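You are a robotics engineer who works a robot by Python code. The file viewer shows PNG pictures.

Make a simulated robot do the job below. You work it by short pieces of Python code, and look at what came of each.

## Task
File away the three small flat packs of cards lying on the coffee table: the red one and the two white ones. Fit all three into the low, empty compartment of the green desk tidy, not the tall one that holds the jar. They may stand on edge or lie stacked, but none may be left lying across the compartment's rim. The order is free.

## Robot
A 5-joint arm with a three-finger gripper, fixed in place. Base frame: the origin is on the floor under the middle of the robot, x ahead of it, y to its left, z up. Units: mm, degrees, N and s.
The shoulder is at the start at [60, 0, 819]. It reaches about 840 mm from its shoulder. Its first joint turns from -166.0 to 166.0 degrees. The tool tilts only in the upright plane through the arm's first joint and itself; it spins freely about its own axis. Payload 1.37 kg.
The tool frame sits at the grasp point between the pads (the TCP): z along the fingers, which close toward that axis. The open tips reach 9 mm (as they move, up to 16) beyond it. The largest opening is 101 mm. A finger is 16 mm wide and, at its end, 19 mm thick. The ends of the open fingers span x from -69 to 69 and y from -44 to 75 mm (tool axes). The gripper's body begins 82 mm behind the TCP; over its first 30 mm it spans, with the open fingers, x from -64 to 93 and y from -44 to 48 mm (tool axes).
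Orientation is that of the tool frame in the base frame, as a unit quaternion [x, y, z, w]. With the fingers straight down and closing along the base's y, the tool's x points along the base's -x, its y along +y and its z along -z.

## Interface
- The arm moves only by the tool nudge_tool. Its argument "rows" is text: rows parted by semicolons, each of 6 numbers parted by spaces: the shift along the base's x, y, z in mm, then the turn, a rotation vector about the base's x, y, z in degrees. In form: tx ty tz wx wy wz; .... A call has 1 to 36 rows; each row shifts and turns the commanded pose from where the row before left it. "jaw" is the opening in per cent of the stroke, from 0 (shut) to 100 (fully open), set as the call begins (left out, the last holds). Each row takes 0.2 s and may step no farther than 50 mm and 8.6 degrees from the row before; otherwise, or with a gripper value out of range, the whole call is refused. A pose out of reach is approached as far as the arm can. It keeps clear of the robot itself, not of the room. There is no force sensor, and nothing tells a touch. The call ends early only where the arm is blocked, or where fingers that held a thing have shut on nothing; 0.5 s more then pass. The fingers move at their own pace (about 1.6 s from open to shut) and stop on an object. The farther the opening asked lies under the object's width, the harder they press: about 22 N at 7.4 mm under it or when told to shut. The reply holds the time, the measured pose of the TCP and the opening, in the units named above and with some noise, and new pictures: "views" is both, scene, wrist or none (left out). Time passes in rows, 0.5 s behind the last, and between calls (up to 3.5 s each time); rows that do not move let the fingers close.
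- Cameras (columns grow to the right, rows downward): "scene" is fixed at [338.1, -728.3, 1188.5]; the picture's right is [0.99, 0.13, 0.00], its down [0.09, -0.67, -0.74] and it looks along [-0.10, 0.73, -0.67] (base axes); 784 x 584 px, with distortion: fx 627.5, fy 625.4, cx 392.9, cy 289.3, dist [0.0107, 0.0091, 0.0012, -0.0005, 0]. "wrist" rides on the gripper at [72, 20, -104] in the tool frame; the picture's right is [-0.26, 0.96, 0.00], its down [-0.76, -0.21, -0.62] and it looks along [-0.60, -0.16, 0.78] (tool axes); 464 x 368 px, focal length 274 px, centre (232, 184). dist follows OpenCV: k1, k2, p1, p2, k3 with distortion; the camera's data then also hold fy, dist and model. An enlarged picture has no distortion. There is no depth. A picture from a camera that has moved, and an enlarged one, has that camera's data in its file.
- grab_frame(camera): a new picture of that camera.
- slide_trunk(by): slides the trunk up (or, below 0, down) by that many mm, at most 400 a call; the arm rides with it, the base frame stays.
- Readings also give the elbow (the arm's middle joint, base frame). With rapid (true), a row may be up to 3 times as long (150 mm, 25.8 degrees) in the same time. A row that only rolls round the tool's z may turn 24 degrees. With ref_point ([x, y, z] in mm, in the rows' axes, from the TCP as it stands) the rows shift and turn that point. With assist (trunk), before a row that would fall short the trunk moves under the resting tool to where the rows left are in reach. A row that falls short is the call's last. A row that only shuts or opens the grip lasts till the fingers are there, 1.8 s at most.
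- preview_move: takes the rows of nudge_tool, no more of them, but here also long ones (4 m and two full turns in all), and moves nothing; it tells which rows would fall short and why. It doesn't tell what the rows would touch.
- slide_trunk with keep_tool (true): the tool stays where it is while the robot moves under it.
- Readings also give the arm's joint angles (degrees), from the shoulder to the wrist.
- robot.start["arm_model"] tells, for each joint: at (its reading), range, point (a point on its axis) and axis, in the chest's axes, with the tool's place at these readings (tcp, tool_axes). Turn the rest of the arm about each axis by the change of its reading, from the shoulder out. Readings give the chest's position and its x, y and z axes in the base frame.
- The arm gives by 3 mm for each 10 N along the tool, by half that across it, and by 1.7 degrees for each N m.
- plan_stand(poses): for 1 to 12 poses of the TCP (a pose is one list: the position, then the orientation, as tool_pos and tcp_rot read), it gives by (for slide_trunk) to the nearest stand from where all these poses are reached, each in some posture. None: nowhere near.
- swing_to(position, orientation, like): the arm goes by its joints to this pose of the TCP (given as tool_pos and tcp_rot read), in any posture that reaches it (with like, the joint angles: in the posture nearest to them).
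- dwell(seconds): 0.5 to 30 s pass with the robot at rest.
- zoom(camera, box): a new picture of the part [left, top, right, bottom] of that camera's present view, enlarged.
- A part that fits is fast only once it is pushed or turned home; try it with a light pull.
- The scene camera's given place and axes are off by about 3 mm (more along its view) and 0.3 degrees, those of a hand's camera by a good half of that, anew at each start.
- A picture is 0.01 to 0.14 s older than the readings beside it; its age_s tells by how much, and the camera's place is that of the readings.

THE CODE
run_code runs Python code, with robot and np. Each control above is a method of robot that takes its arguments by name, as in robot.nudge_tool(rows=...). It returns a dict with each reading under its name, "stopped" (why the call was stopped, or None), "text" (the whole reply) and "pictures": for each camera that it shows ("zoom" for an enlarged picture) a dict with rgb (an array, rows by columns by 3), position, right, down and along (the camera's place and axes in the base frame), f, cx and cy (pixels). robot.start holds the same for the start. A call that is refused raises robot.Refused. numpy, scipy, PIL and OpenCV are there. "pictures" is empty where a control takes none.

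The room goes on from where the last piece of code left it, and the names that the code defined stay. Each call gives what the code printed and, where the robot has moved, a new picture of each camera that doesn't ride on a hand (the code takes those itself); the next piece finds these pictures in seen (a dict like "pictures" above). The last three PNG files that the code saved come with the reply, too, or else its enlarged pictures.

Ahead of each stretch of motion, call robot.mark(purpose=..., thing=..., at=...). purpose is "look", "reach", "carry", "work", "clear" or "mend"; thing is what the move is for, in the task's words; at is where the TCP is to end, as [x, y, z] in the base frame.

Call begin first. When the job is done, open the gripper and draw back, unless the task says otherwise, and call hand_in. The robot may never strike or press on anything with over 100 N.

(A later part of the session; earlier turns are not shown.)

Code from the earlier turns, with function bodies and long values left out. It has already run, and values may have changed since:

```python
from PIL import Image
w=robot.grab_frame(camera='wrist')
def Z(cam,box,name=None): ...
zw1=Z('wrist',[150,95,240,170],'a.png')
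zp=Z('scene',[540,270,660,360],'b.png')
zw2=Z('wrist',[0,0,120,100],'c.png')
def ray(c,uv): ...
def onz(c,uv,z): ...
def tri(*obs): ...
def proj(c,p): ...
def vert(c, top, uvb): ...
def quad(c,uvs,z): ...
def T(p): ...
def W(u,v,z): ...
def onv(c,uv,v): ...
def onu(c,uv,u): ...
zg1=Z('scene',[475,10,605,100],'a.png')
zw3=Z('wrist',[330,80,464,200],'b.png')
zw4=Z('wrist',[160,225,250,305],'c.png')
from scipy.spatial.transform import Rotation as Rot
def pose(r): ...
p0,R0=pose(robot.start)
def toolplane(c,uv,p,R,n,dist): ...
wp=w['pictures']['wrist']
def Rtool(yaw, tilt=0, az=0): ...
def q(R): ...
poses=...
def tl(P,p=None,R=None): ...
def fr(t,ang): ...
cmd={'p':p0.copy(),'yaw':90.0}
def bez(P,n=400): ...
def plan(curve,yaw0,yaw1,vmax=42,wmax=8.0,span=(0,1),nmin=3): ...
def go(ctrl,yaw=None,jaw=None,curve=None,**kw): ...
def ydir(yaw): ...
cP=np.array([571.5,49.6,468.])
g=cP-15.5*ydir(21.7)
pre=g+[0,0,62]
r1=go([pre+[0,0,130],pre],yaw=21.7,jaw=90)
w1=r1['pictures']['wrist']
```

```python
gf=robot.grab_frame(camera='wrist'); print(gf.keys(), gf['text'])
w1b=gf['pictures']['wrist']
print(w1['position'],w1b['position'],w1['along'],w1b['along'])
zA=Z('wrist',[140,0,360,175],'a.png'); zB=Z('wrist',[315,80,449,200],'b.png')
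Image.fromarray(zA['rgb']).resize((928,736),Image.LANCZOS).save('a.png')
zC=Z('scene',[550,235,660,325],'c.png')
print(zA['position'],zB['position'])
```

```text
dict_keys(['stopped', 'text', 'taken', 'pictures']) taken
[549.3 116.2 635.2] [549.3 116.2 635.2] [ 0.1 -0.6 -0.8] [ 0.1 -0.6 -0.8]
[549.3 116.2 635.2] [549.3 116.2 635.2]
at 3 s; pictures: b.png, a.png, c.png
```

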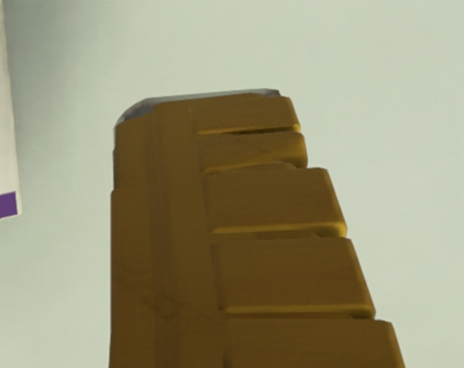

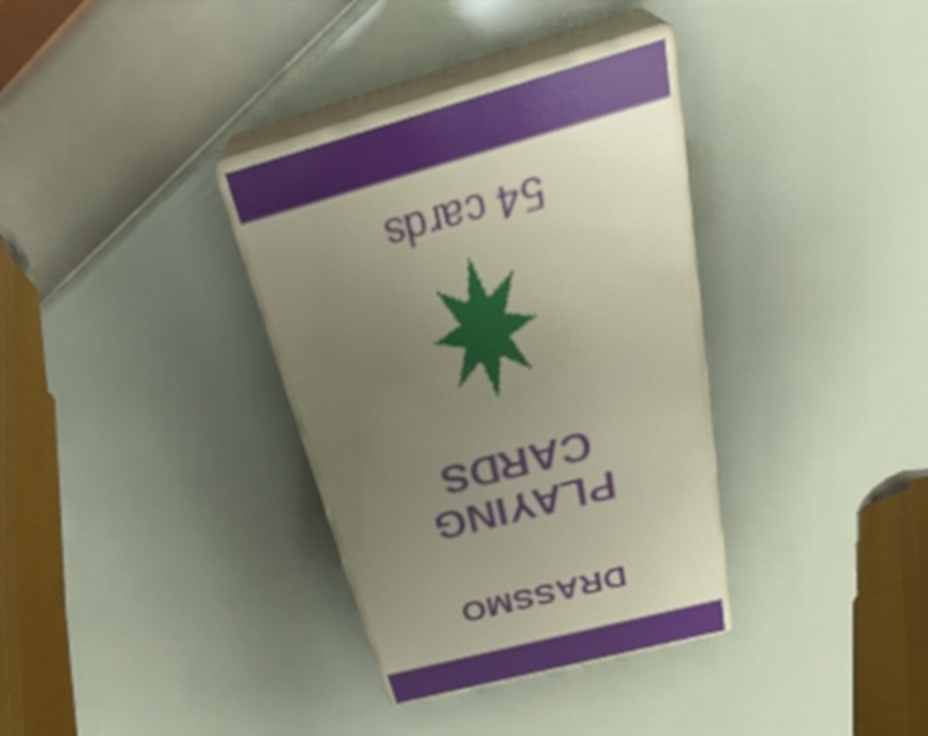

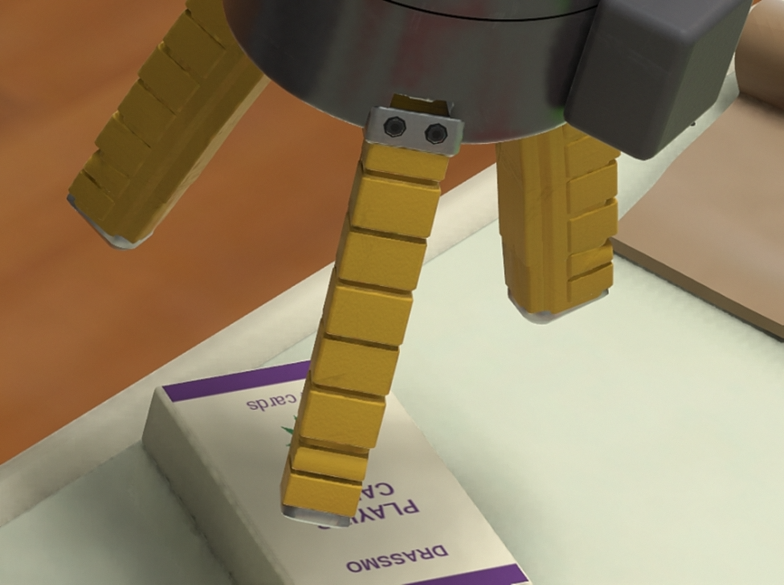

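```python
p1,R1=pose(r1)
uvA=[(226/2,174/2),(666/2,39/2),(725/2,629/2),(397/2,703/2)]
uvS=[(195,160),(394,125),(561,354),(352,393)]
uvW=[(256,83),(356,194),(189,310),(87,210)]
for a,b,c in zip(uvA,uvS,uvW): print(tri((zA,a),(zp,b)),tri((zA,a),(zw1,c)))
for zz in (466,468): quad(zA,uvA,zz)
quad(zp,uvS,468)
for uv in [(114,125),(111,192),(110,365),(150,100),(277,90),(291,97),(327,169),(390,321)]:
    print(uv,toolplane(zB,uv,p1,R1,(1,0,0),8),toolplane(zB,uv,p1,R1,(1,0,0),-6))
```

```text
(array([531.4,  81.5, 466.5]), [0.8, 0.8]) (array([531.2,  78.1, 457.7]), [1.3, 1.3])
(array([584.9, 102.8, 466.4]), [1.2, 1.2]) (array([588.7,  99.6, 451.2]), [1.9, 1.9])
(array([616.7,  21.3, 467.3]), [1.3, 1.3]) (array([623.8,  12.6, 450.1]), [1.6, 1.6])
(array([563.5,   0.1, 467.5]), [1.1, 1.1]) (array([565. ,  -6.8, 456.3]), [1.1, 1.1])
[[532.1  81.2 466. ]
 [586.2 102.6 466. ]
 [618.7  20.3 466. ]
 [564.8  -1.3 466. ]]
  len 58.2 ang 21.6
  len 88.5 ang -68.5
  len 58.0 ang -158.2
  len 88.7 ang 111.6
centre [575.4  50.7 466. ]
[[532.3  81.6 468. ]
 [585.7 102.8 468. ]
 [617.8  21.4 468. ]
 [564.6   0.1 468. ]]
  len 57.5 ang 21.6
  len 87.5 ang -68.5
  len 57.4 ang -158.2
  len 87.6 ang 111.6
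centre [575.1  51.5 468. ]
[[530.3  80.  468. ]
 [583.1 100.7 468. ]
 [615.   20.1 468. ]
 [562.3  -0.5 468. ]]
  len 56.8 ang 21.4
  len 86.7 ang -68.5
  len 56.6 ang -158.7
  len 86.6 ang 111.7
centre [572.7  50.1 468. ]
(114, 125) [ 8.  52.2  6.7] [-6.  59.5 31. ]
(111, 192) [ 8.  46.8 -9.7] [-6.  52.9 11. ]
(110, 365) [  8.   37.4 -40.1] [ -6.   41.4 -26.1]
(150, 100) [ 8.  58.7 11.3] [-6.  67.4 36.7]
(277, 90) [ 8.  73.5  5.7] [-6.  85.4 29.8]
(291, 97) [ 8.  74.1  3. ] [-6.  86.2 26.6]
(327, 169) [  8.  70. -15.] [-6.  81.1  4.6]
(390, 321) [  8.   62.8 -41.4] [ -6.   72.4 -27.6]
at 3 s; pictures: none, as the robot has not moved
```

```python
s_=ydir(21.7); l_=ydir(111.7)
g=cmd['p']+1.5*l_+1.3*s_+[0,0,-63.3]
r2=go([g],vmax=22)
Image.fromarray(r2['pictures']['wrist']['rgb']).resize((1392,1104),Image.LANCZOS).save('a.png')
zs2=Z('scene',[530,255,660,355],'b.png')
```

```text
5 rows; cmd {'p': array([557.8,  45.7, 466.7]), 'yaw': 21.7} stopped None
clock: 4.8
tool_pos: [559.8, 45.8, 480.6]
tcp_rot: [0.565, 0.825, -0.001, -0.001]
finger_gap: 91.2
joint angles: [-5.3, 68.2, 0.0, 77.7, 0.0, 34.3, 74.1]
elbow: [387.5, 28.3, 913.1]
joints allow a turn about the tool's z of: [90.0, -240.0]
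trunk travel left (down, up): [-218.0, 372.0]
chest position: [-2.2, 0.6, 819.3]
chest axes: [[1.0, 0.0002, 0.0017], [-0.0002, 1.0, -0.001], [-0.0017, 0.001, 1.0]]
at 5 s; pictures: scene, a.png, b.png
```

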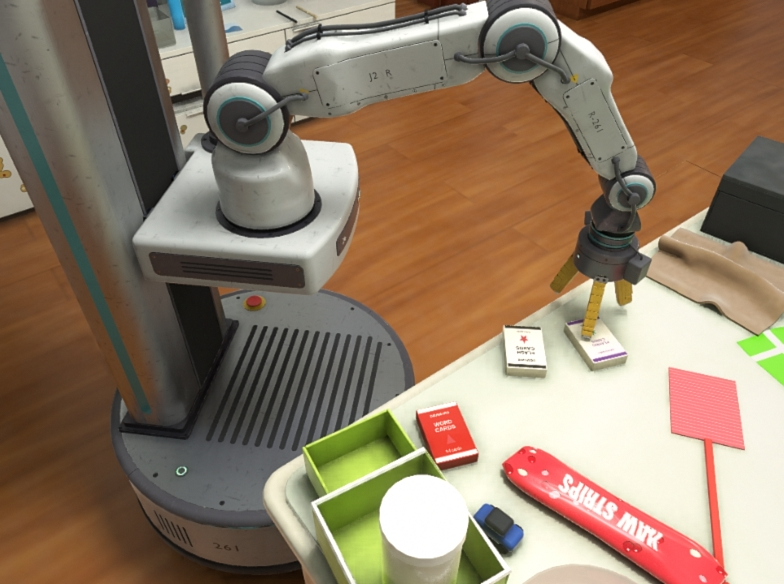

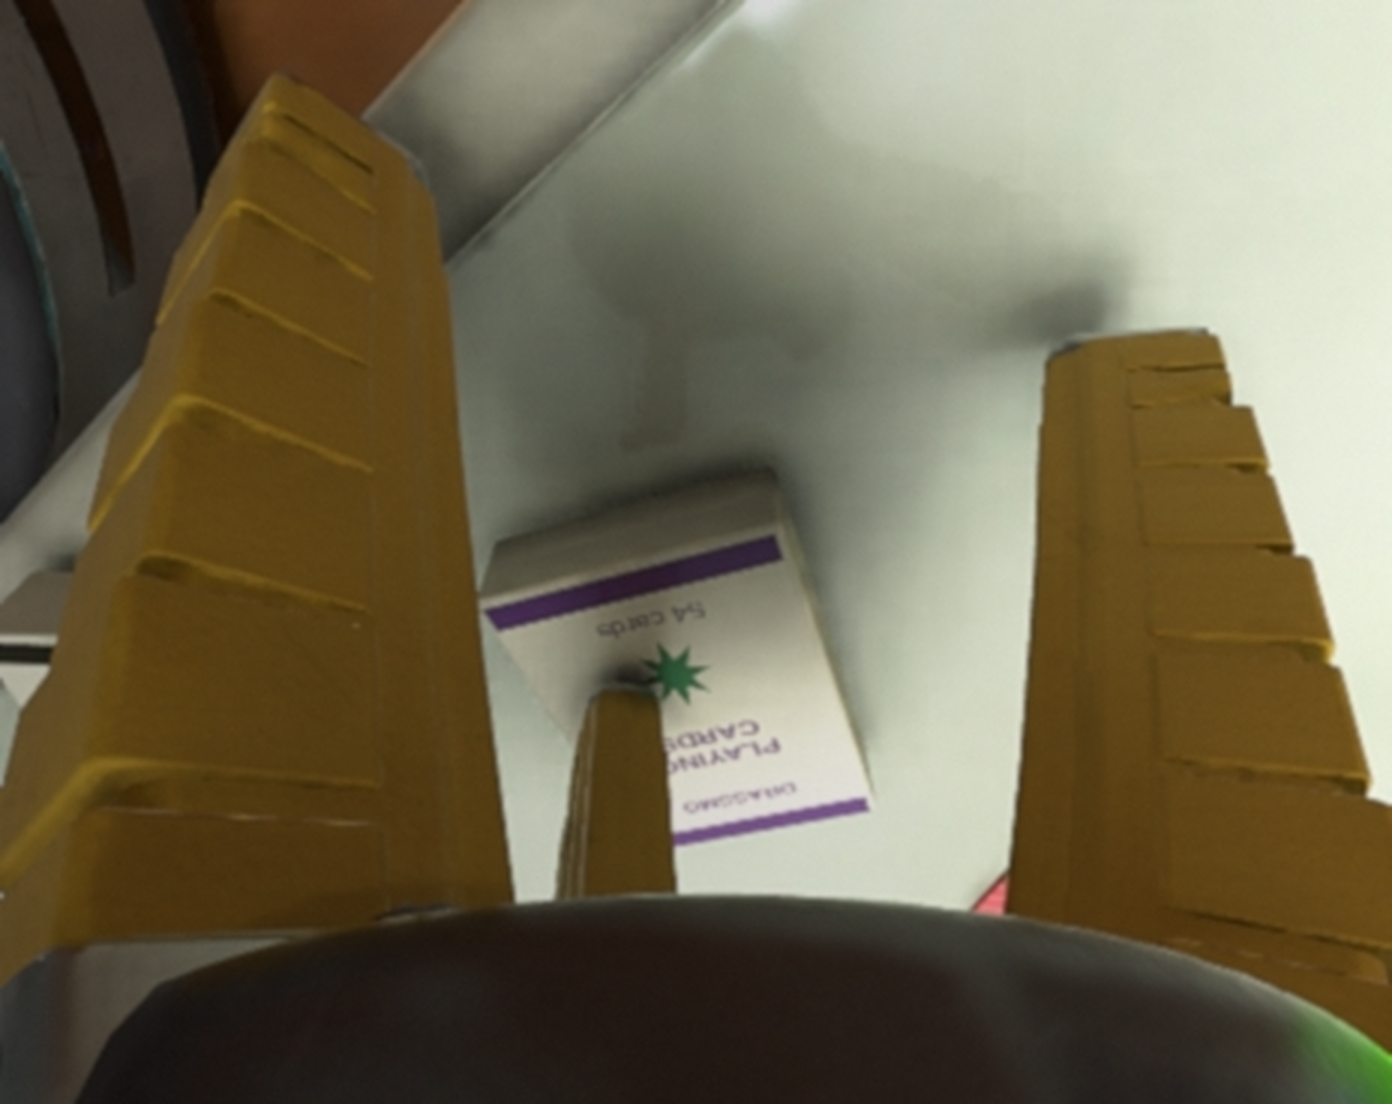

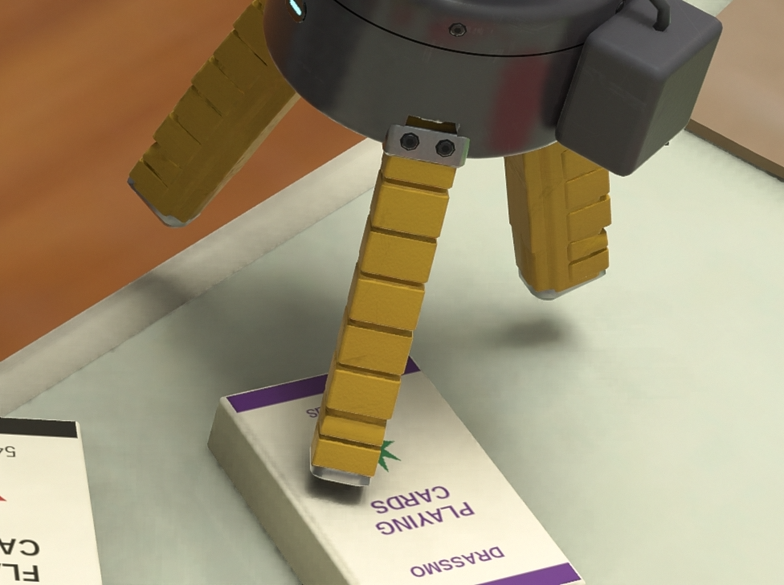

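```python
p2,R2=pose(r2)
zs3=Z('scene',[540,300,650,385],'a.png')
zA2=Z('wrist',[140,140,320,300]);Image.fromarray(zA2['rgb']).resize((928,736),Image.LANCZOS).save('b.png')
d=np.abs(seen['scene']['rgb'].astype(int)-robot.start['pictures']['scene']['rgb'].astype(int)).sum(2)
Image.fromarray(np.clip(d*2,0,255).astype(np.uint8)).save('c.png')
print(zA2['position'],r2['pictures']['wrist']['position'])
```

```text
[552.6 122.1 584.5] [552.6 122.1 584.5]
at 5 s; pictures: a.png, b.png, c.png
```

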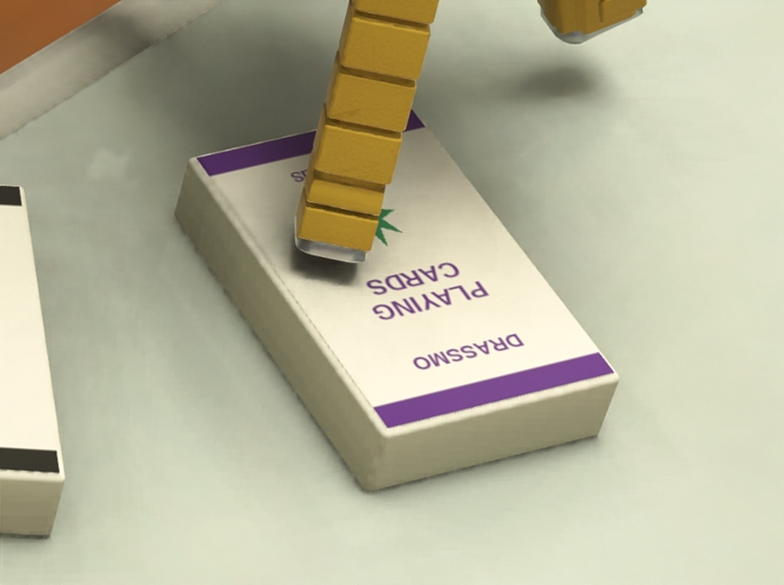

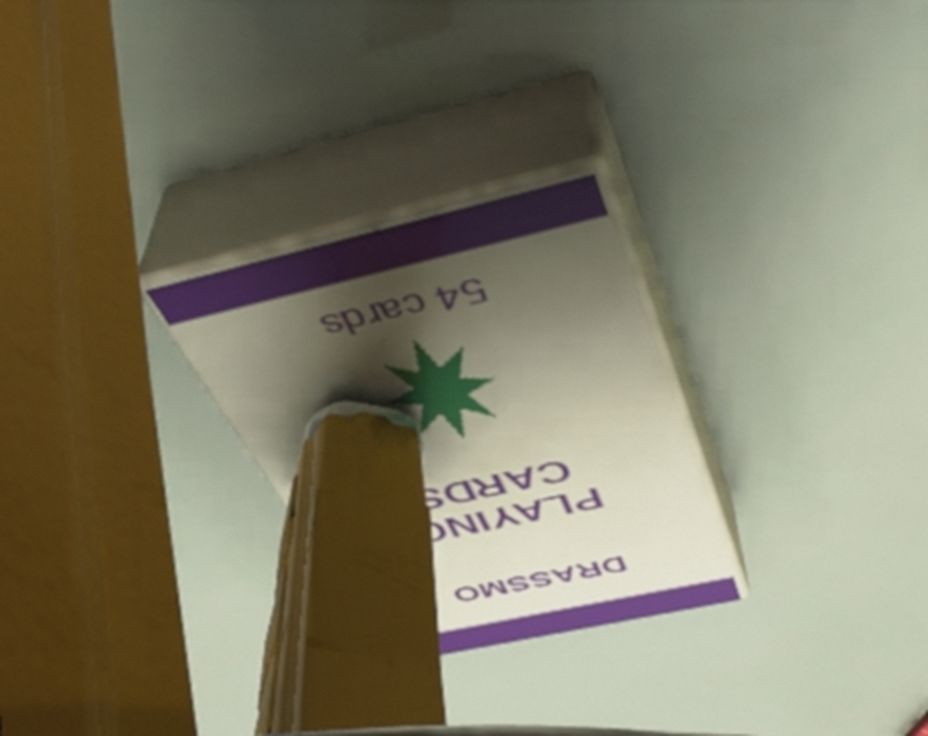

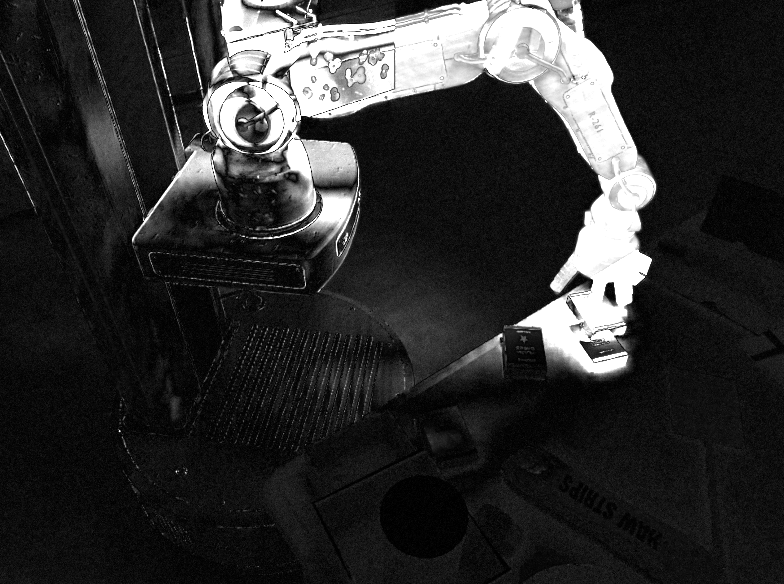

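```python
Q=quad(zs3,[(196,157),(413,110),(614,372),(388,428)],468)
for uv in [(146,291),(594,174),(741,599)]: print(onz(zA2,np.array(uv)/2,468),onz(zA2,np.array(uv)/2,467))
def fingers(tcp,yaw,r,t=22):
    out=[]
    for k in (0,120,240):
        e=ydir(yaw+k);n=ydir(yaw+k+90)
        out.append(np.array([tcp+e*a+n*b for a,b in [(r,-8),(r,8),(r+t,8),(r+t,-8)]])[:,:2])
    return out
c=Q.mean(0); print(fingers(c-14.5*ydir(24),24,52))
```

```text
[[520.4  11.3 468. ]
 [572.5  34.1 468. ]
 [608.2 -44.7 468. ]
 [556.5 -68.2 468. ]]
  len 56.9 ang 23.6
  len 86.5 ang -65.7
  len 56.8 ang -155.5
  len 87.4 ang 114.4
centre [564.4 -16.9 468. ]
[522.5  12.1 468. ] [522.3  11.1 467. ]
[575.3  36.  468. ] [575.5  35.3 467. ]
[611.7 -44.2 468. ] [612.2 -45.6 467. ]
[array([[601.9,  -8.9],
       [595.4,   5.7],
       [615.5,  14.6],
       [622. ,   0. ]]), array([[513.8,  14.3],
       [504.4,   1.3],
       [486.6,  14.2],
       [496. ,  27.2]]), array([[537.8, -73.7],
       [553.7, -75.3],
       [551.4, -97.2],
       [535.5, -95.5]])]
at 5 s; pictures: none, as the robot has not moved
```

```python
cP=np.array([565.3,-16.4,468.]); s_=ydir(24.3); l_=ydir(114.3)
g=cP-15.3*s_; pre=g+[0,0,24]
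robot.mark(purpose='mend',thing='white pack of cards (purple stripes)',at=[float(x) for x in pre])
r3=go([cmd['p']+[0,0,62],pre+[0,0,28],pre],yaw=24.3,vmax=28)
Image.fromarray(r3['pictures']['wrist']['rgb']).resize((1392,1104),Image.LANCZOS).save('a.png')
zs4=Z('scene',[530,275,660,380],'b.png')
zA3=Z('wrist',[130,20,370,240]);Image.fromarray(zA3['rgb']).resize((928,736),Image.LANCZOS).save('c.png')
```

```text
6 rows; cmd {'p': array([551.4, -22.7, 492. ]), 'yaw': 24.3} stopped None
clock: 6.3
tool_pos: [551.7, -23.2, 493.9]
tcp_rot: [0.544, 0.839, 0.0, 0.001]
finger_gap: 89.1
joint angles: [2.7, 64.8, 0.0, 82.7, 0.0, 32.4, 63.3]
elbow: [382.5, -14.9, 929.6]
joints allow a turn about the tool's z of: [110.0, -230.0]
trunk travel left (down, up): [-218.0, 372.0]
chest position: [0.4, 1.0, 820.4]
chest axes: [[1.0, 0.0001, -0.0005], [-0.0001, 1.0, -0.0006], [0.0005, 0.0006, 1.0]]
at 6 s; pictures: scene, a.png, b.png, c.png
```

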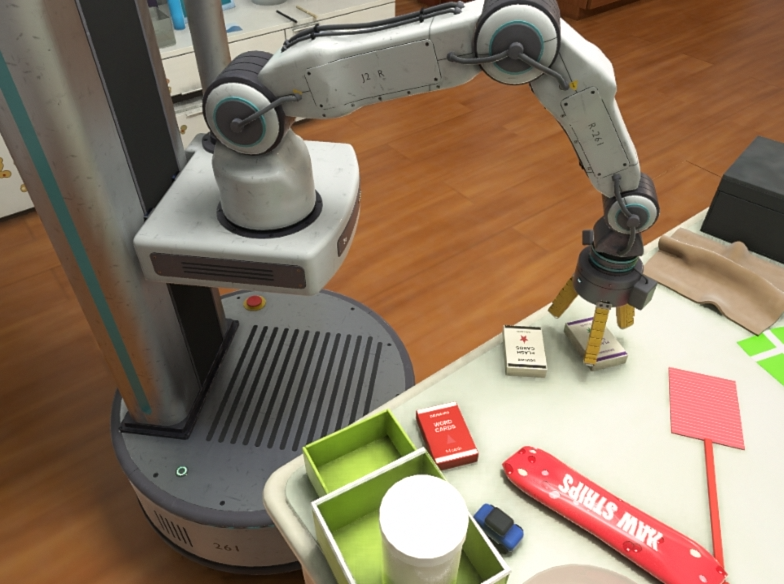

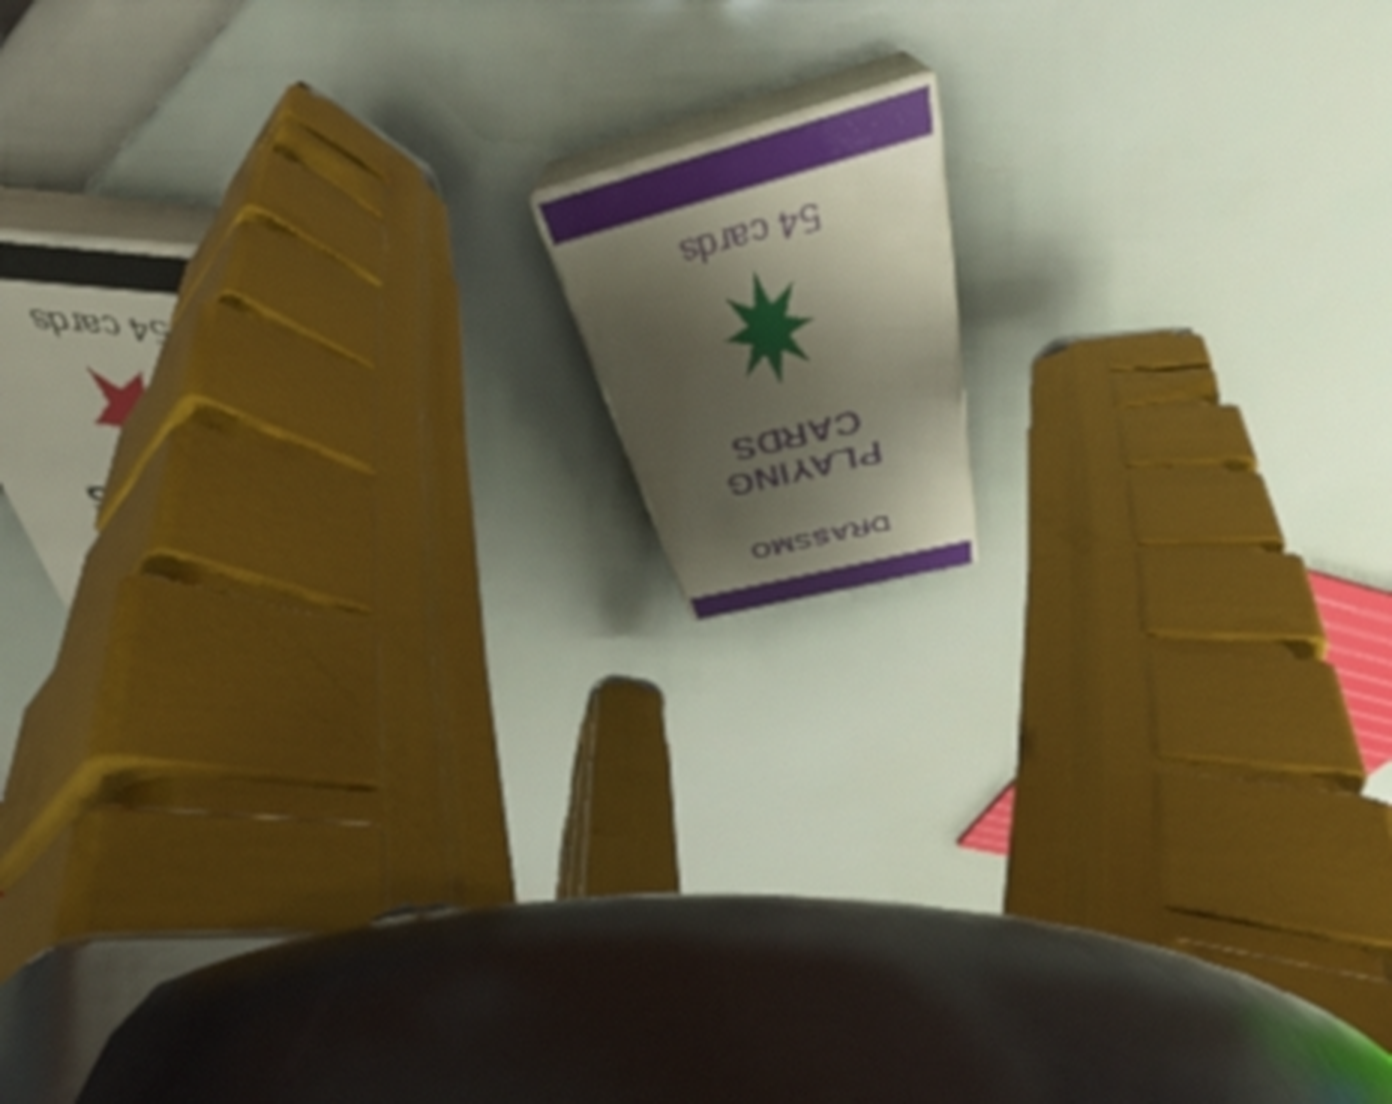

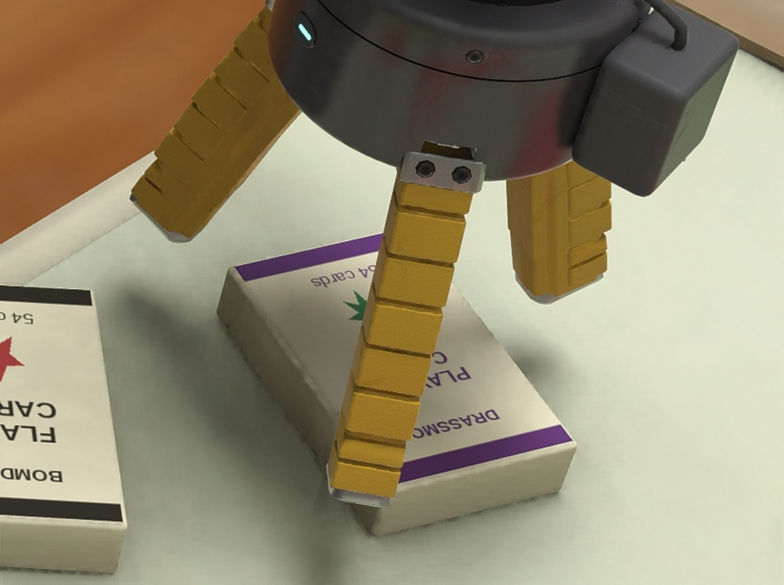

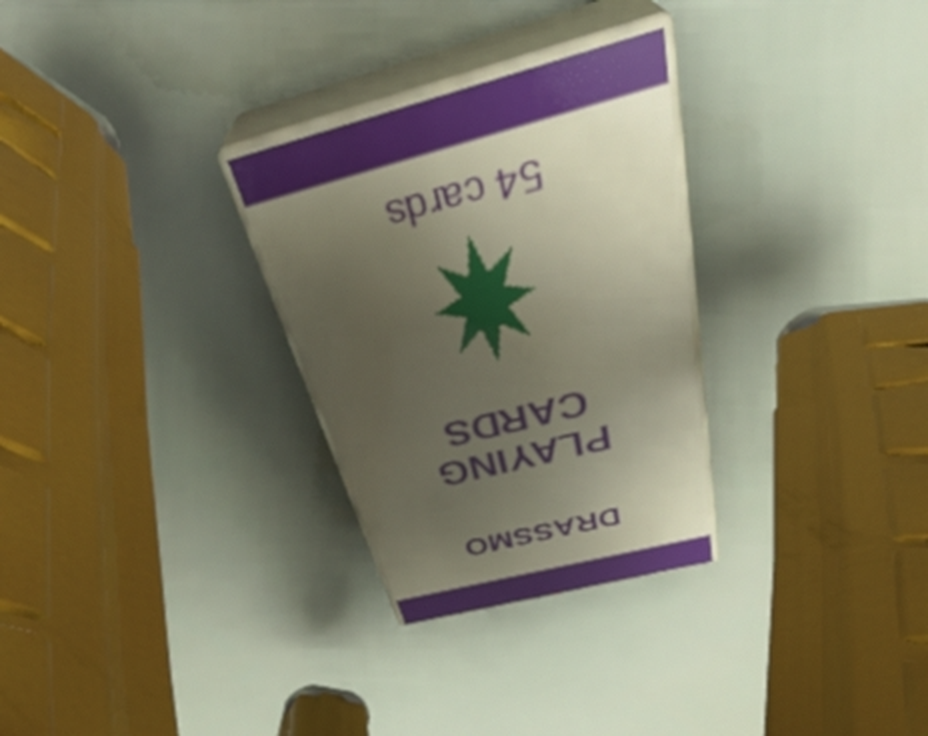

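```python
from scipy.optimize import least_squares
p3,R3=pose(r3)
def pnp(c,uvs,p,R,flat=True,hw=28.4,hl=43.35,yaw0=0):
    M=np.array([[hl,-hw,0],[hl,hw,0],[-hl,hw,0],[-hl,-hw,0]])
    def f(x):
        Rr=Rot.from_rotvec(np.radians([0,0,x[3]])).as_matrix()
        if not flat: Rr=Rr@Rot.from_rotvec(np.radians([x[4],x[5],0])).as_matrix()
        return np.concatenate([proj(c,p+R@(x[:3]+Rr@m))-np.array(uv) for m,uv in zip(M,uvs) if uv is not None])
    s=least_squares(f,[0,15,10,yaw0]+([] if flat else [0,0]));return s.x,np.round(s.fun,1)
uv=np.array([(227,162),(664,28),(712,561),(405,624)])/2
print(pnp(zA3,uv,p3,R3));print(pnp(zA3,uv,p3,R3,False));quad(zA3,uv,468)
print(pnp(zA,uvA,p1,R1))
# finger 3 outer face end (scene) as a check of the hand's place in the scene camera
for uv in [(331,487),(393,497)]:
    t=toolplane(zs4,uv,p3,R3,(0,0,1),2.0);print(fr(t,-150))
for uv in [(134,197)]:
    t=toolplane(zs4,uv,p3,R3,(0,0,1),2.0);print(fr(t,-30))
for uv in [(605,271)]:
    t=toolplane(zs4,uv,p3,R3,(0,0,1),2.0);print(fr(t,90))
print([tl(onz(zs4,uv,468),p3,R3) for uv in [(234,267),(572,440)]])
```

```text
(array([ 1.7, 17.2, 23.8, -0.3]), array([ 0.4, -0.6, -0.6,  0.2,  0.3,  0.3,  0.1,  0.3]))
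(array([ 1.8, 17.2, 23.6, -0.3,  0.1,  0.5]), array([-0.1, -0.2, -0. ,  0.2,  0.1, -0.1,  0. ,  0.1]))
[[522.6  12.3 468. ]
 [575.4  36.4 468. ]
 [611.5 -43.9 468. ]
 [559.  -67.7 468. ]]
  len 58.0 ang 24.5
  len 88.0 ang -65.8
  len 57.7 ang -155.7
  len 87.9 ang 114.5
centre [567.1 -15.7 468. ]
(array([ 2.7, 18.8, 62. ,  0.2]), array([ 0.2, -0.3, -0.4,  0.1,  0.3,  0.5,  0.1, -0.2]))
[70.9 10.4  2. ]
[70.6 -5.5  2. ]
[71.8 -9.3  2. ]
[68.6  6.9  2. ]
[array([ 44. , -14.5,  25.8]), array([-42.5,  42.8,  26. ])]
at 6 s; pictures: none, as the robot has not moved
```

```python
g=cmd['p']+0.7*l_+0.3*s_+[0,0,-25.5]
robot.mark(purpose='reach',thing='white pack of cards (purple stripes)',at=[float(x) for x in g])
r4=go([g],vmax=13)
if abs(r4['tool_pos'][2]-g[2])<4:
    r5=robot.nudge_tool(rows='0 0 0 0 0 0',jaw=68,views='both');print(r5['text'])
    Image.fromarray(r4['pictures']['wrist']['rgb']).resize((928,736),Image.LANCZOS).save('c.png')
else: r5=r4
Image.fromarray(r5['pictures']['wrist']['rgb']).resize((1392,1104),Image.LANCZOS).save('a.png')
zs5=Z('scene',[535,295,650,385],'b.png')
```

```text
3 rows; cmd {'p': array([551.3, -21.9, 466.5]), 'yaw': 24.3} stopped None
clock: 7.3
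tool_pos: [552.6, -22.1, 467.7]
tcp_rot: [0.544, 0.839, 0.0, 0.001]
finger_gap: 89.1
joint angles: [2.6, 68.5, 0.0, 80.7, 0.0, 30.7, 63.4]
elbow: [387.6, -14.5, 912.6]
joints allow a turn about the tool's z of: [100.0, -230.0]
trunk travel left (down, up): [-218.0, 372.0]
chest position: [0.3, 1.0, 820.4]
chest axes: [[1.0, 0.0, -0.0004], [0.0, 1.0, -0.0006], [0.0004, 0.0006, 1.0]]
clock: 8.3
tool_pos: [552.4, -21.6, 468.1]
tcp_rot: [0.543, 0.84, 0.001, -0.001]
finger_gap: 80.0
joint angles: [2.5, 68.4, 0.0, 80.8, 0.0, 30.7, 63.2]
elbow: [387.1, -13.3, 911.1]
joints allow a turn about the tool's z of: [100.0, -230.0]
trunk travel left (down, up): [-218.0, 372.0]
chest position: [0.4, 1.0, 820.4]
chest axes: [[1.0, 0.0, -0.0004], [0.0, 1.0, -0.0006], [0.0004, 0.0006, 1.0]]
at 8 s; pictures: scene, c.png, a.png, b.png
```

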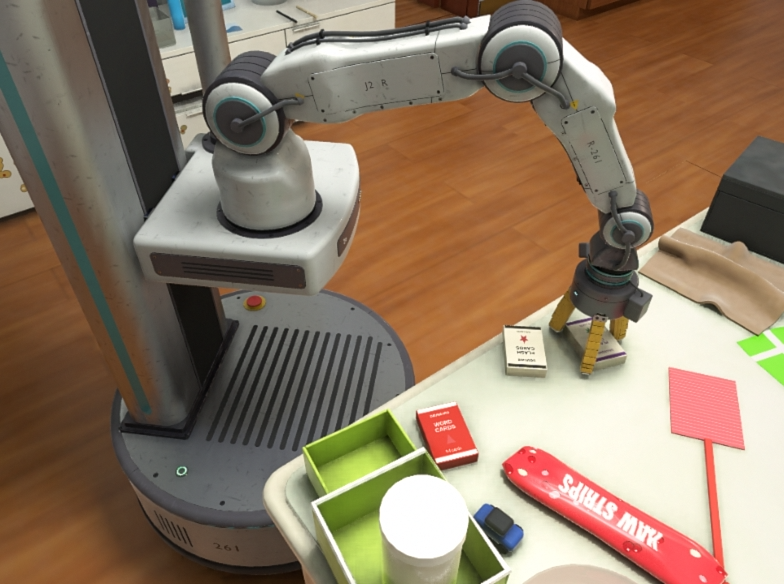

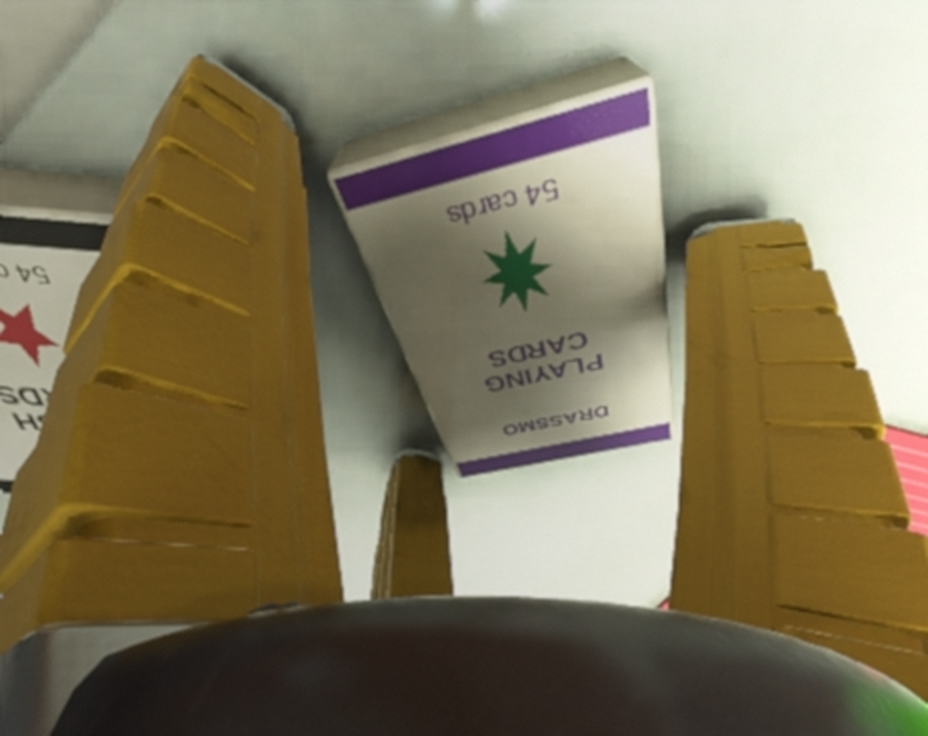

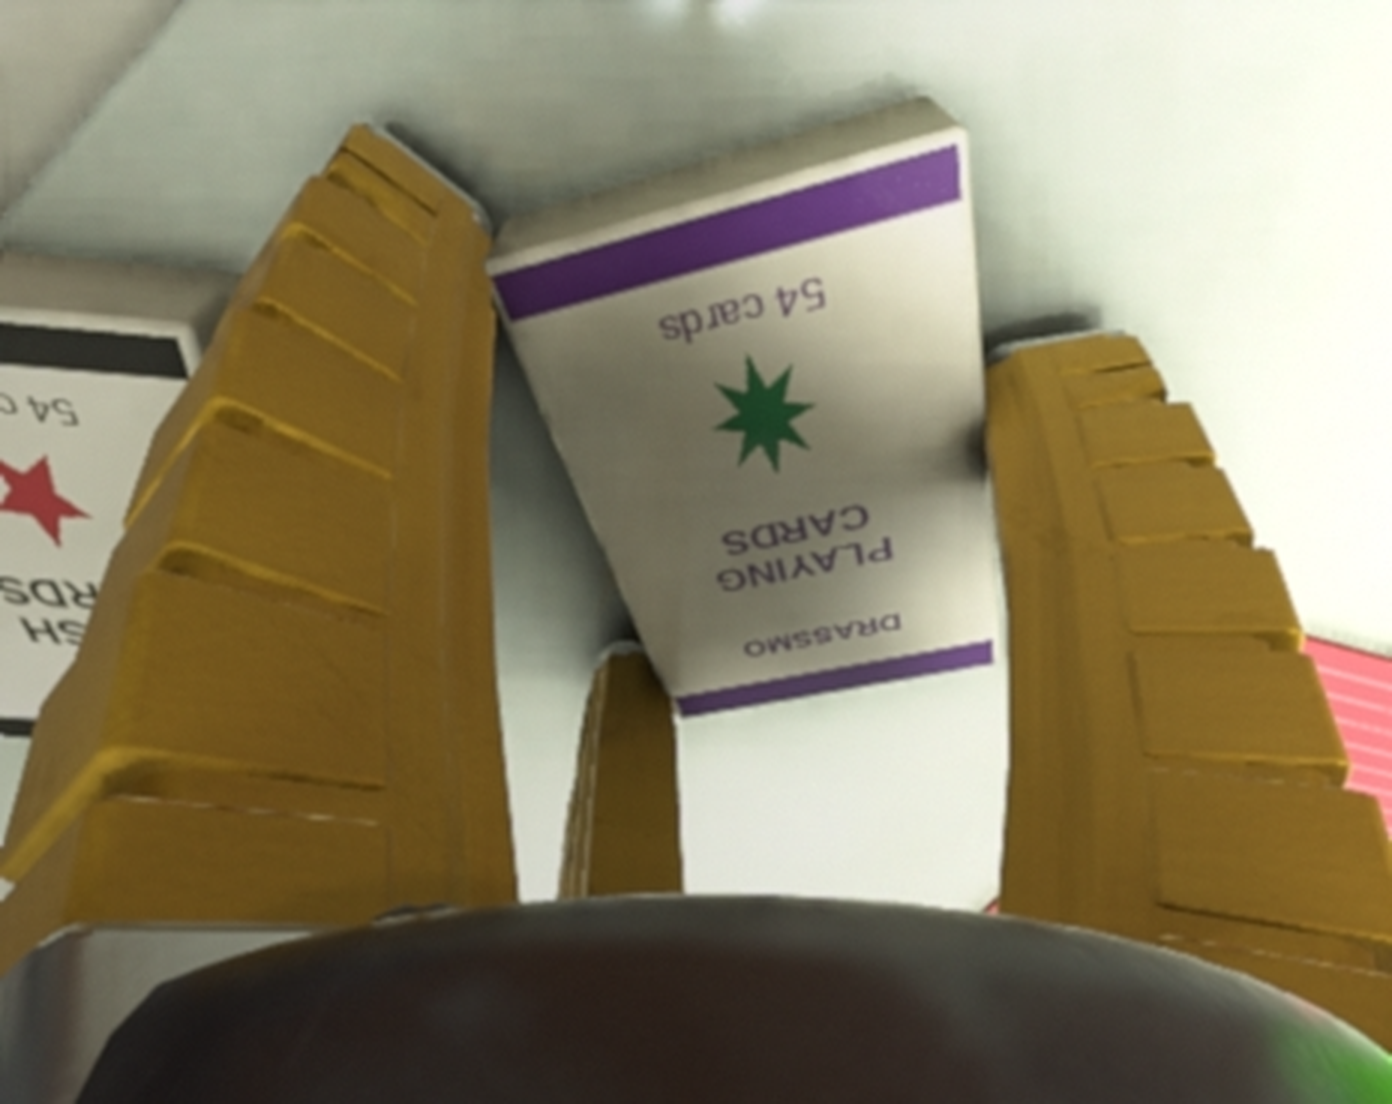

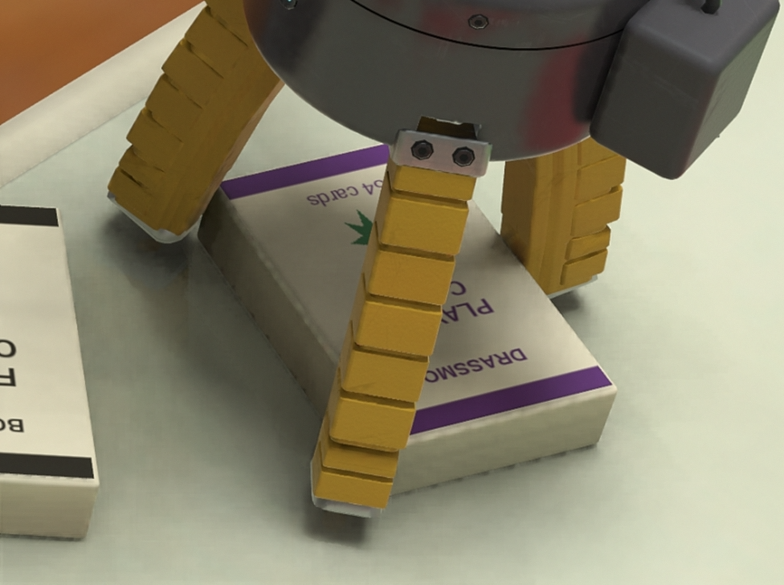

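```python
p5,R5=pose(r5); w5=r5['pictures']['wrist']
def up(uv,k): return (np.array(uv,float)+0.5)/k-0.0
uv5=np.array([(493,277),(957,144),(993,663),(682,716)])/3
print(pnp(w5,uv5,p5,R5,False))
for uv in [(1137,337),(1166,394),(1190,404),(1212,458),(1225,466),(1252,535),(1273,550),(1300,628),(1312,652),(1346,765),(1372,795),(1000,362),(1020,340),(1120,332)]:
    print(uv,toolplane(w5,np.array(uv)/3,p5,R5,(1,0,0),8))
for uv in [(366,125),(487,233),(330,172),(297,224),(265,300),(217,399)]:
    print(uv,fr(toolplane(w5,np.array(uv)/3,p5,R5,(0.5,0.866,0),8),-30))
for uv in [(968,128),(984,350),(997,664),(485,268)]:
    print('pack edge',toolplane(w5,np.array(uv)/3,p5,R5,(0,0,1),-1))
for uv in [(604,272),(608,228),(620,218),(621,184)]:
    print('scene f1',toolplane(zs5,uv,p5,R5,(1,0,0),-8))
print('scene pack',[tl(onz(zs5,uv,468),p5,R5) for uv in [(616,386),(500,232),(217,182)]])
print('scene f3',[toolplane(zs5,uv,p5,R5,(0,0,1),8) for uv in [(312,497),(386,509)]],'f2',toolplane(zs5,(108,190),p5,R5,(0,0,1),8))
```

```text
(array([-1.1, 13.8, -1.5, -0.1, -0.5, -0. ]), array([-0.2, -0.4,  0. ,  0.4, -0. , -0.2,  0.3,  0.2]))
(1137, 337) [ 8.  66.7  6.6]
(1166, 394) [ 8. 64. -9.]
(1190, 404) [  8.   65.4 -12.3]
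(1212, 458) [  8.   62.7 -23.6]
(1225, 466) [  8.   63.2 -25.5]
(1252, 535) [  8.   60.2 -37.1]
(1273, 550) [  8.   60.9 -39.7]
(1300, 628) [  8.   57.9 -49.9]
(1312, 652) [  8.   57.3 -52.7]
(1346, 765) [  8.   53.7 -63.8]
(1372, 795) [  8.   53.9 -66.5]
(1000, 362) [ 8.  48.5  8.7]
(1020, 340) [ 8.  52.9 13.8]
(1120, 332) [ 8.  65.4  9.1]
(366, 125) [65.3  8.  10.1]
(487, 233) [47.   8.   9.6]
(330, 172) [63.6  8.  -7.2]
(297, 224) [ 61.8   8.  -21.1]
(265, 300) [ 59.    8.  -35.1]
(217, 399) [ 56.5   8.  -49.3]
pack edge [43.5 43.6 -1. ]
pack edge [15.8 44.  -1. ]
pack edge [-45.8  43.1  -1. ]
pack edge [ 43.3 -15.2  -1. ]
scene f1 [-8.  61.2  4.4]
scene f1 [ -8.   57.6 -12.2]
scene f1 [ -8.   60.1 -14.9]
scene f1 [ -8.   56.7 -27.6]
scene pack [array([-44.5,  40.5,   0. ]), array([ 7.9, 40.8,  0.1]), array([ 43.1, -17.4,   0.2])]
scene f3 [array([-48.8, -40.2,   8. ]), array([-56.9, -25.6,   8. ])] f2 [ 54.9 -39.8   8. ]
at 8 s; pictures: none, as the robot has not moved
```

```python
hov=W(1,18.5,560)
robot.mark(purpose='carry',thing='white pack of cards (purple stripes)',at=[float(x) for x in W(1,18.5,525)])
a=cmd['p'].copy()
r6=go([a+[0,0,130],0.5*(a+hov)+[10,-10,75],hov+[15,10,45],hov],yaw=-53.2,span=(0.15,0.95))
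Image.fromarray(r6['pictures']['wrist']['rgb']).resize((1392,1104),Image.LANCZOS).save('a.png')
zs6=Z('scene',[280,340,470,520],'b.png')
```

```text
19 rows; cmd {'p': array([ 228. , -275.7,  560. ]), 'yaw': -53.2} stopped None
clock: 12.4
tool_pos: [228.1, -276.9, 559.1]
tcp_rot: [0.949, 0.316, 0.0, 0.0]
finger_gap: 80.0
joint angles: [58.6, 41.4, 0.0, 130.0, 0.0, 8.7, 84.6]
elbow: [190.7, -211.6, 1052.6]
joints allow a turn about the tool's z of: [80.0, -250.0]
trunk travel left (down, up): [-218.0, 372.0]
chest position: [0.2, 0.1, 818.8]
chest axes: [[1.0, 0.0, 0.0005], [0.0, 1.0, 0.0003], [-0.0005, -0.0003, 1.0]]
at 12 s; pictures: scene, a.png, b.png
```

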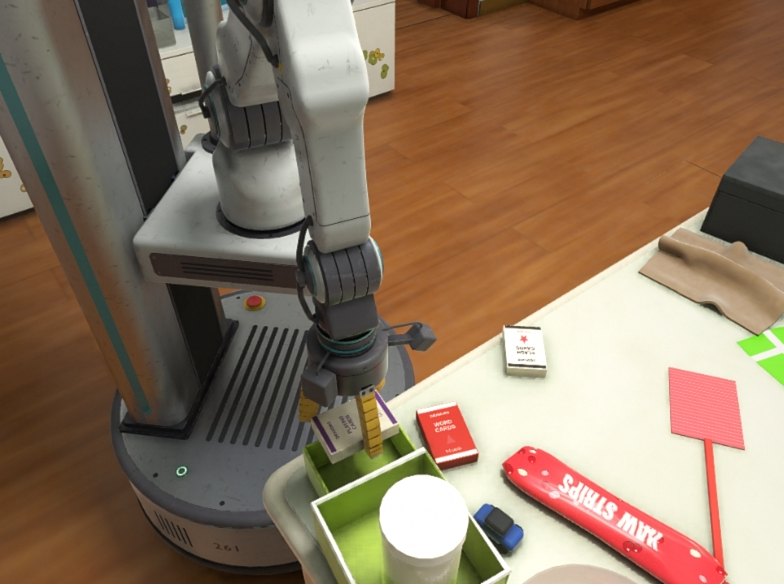

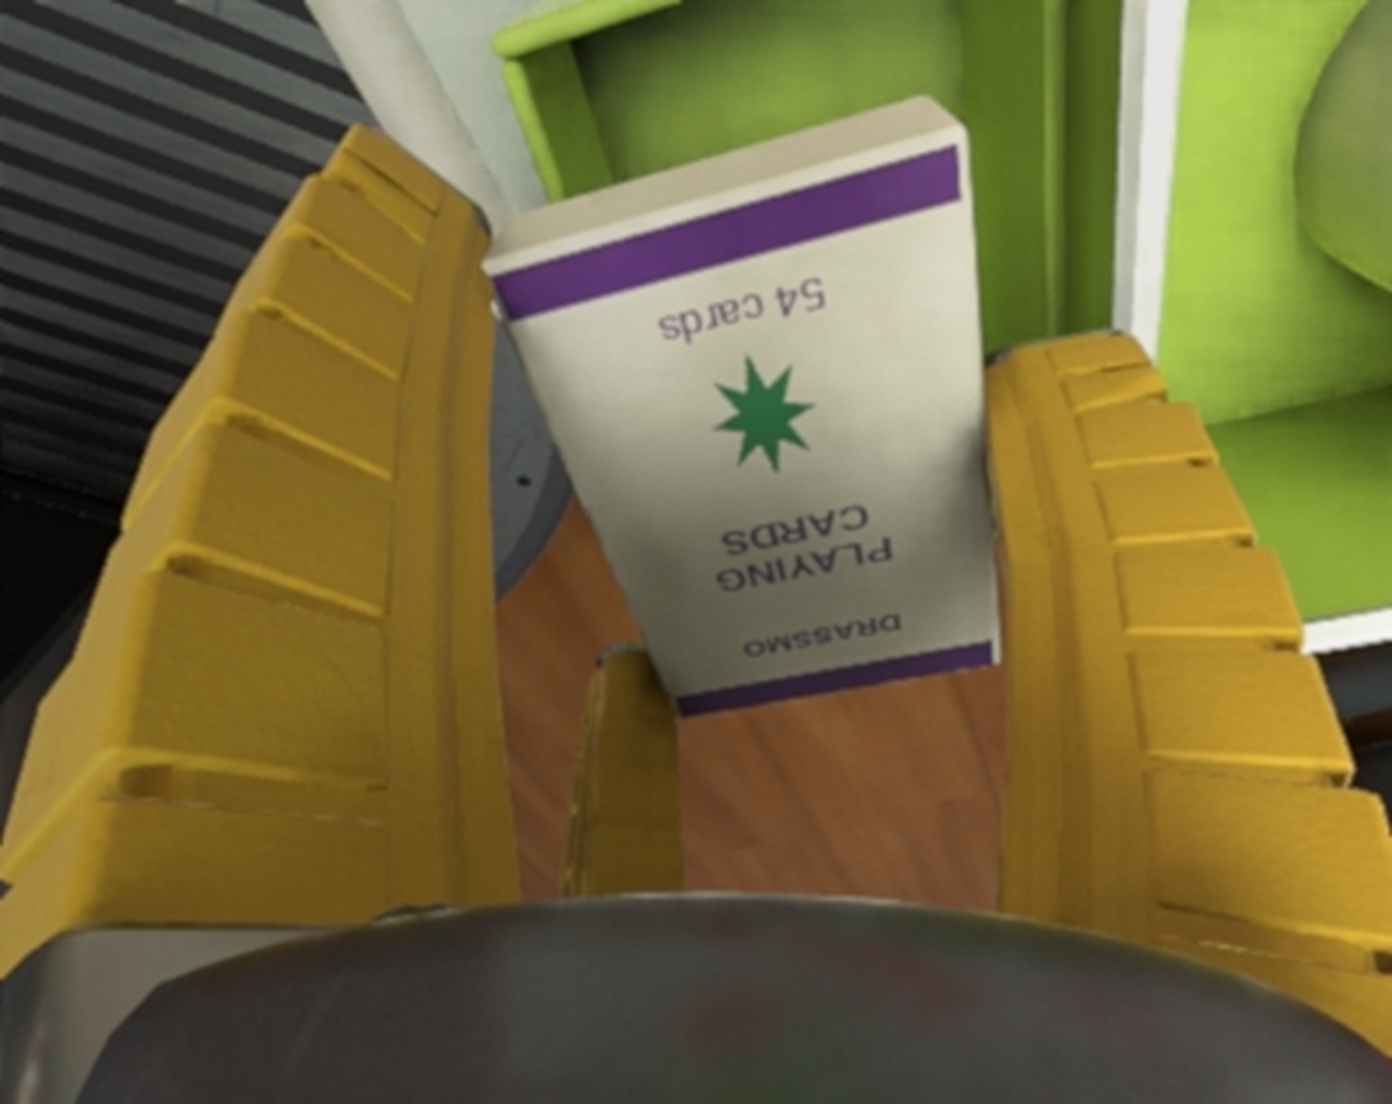

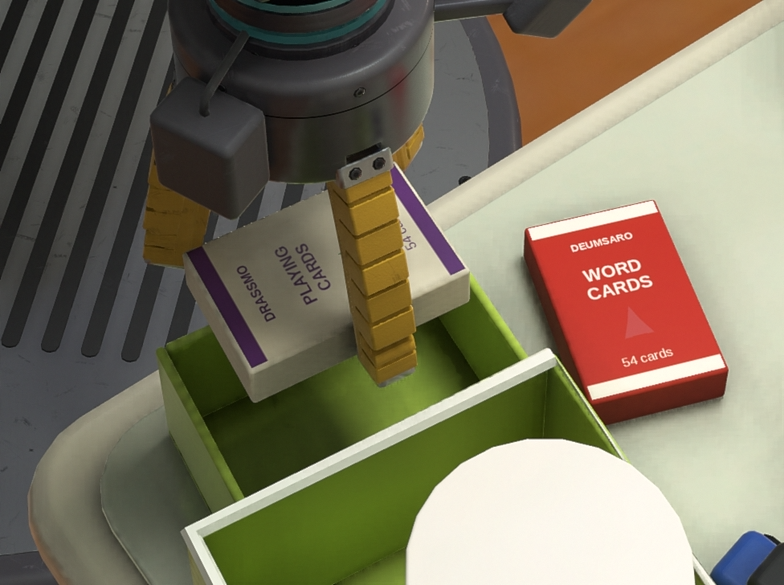

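```python
p6,R6=pose(r6); w6=r6['pictures']['wrist']
def ZW(box,name):
    z=Z('wrist',box);Image.fromarray(z['rgb']).resize((928,736),Image.LANCZOS).save(name);return z
zF=ZW([140,0,255,91],'a.png'); zT=ZW([280,0,440,127],'b.png')
zs7=Z('scene',[295,385,435,490],'c.png')
```

```text
at 12 s; pictures: a.png, b.png, c.png
```

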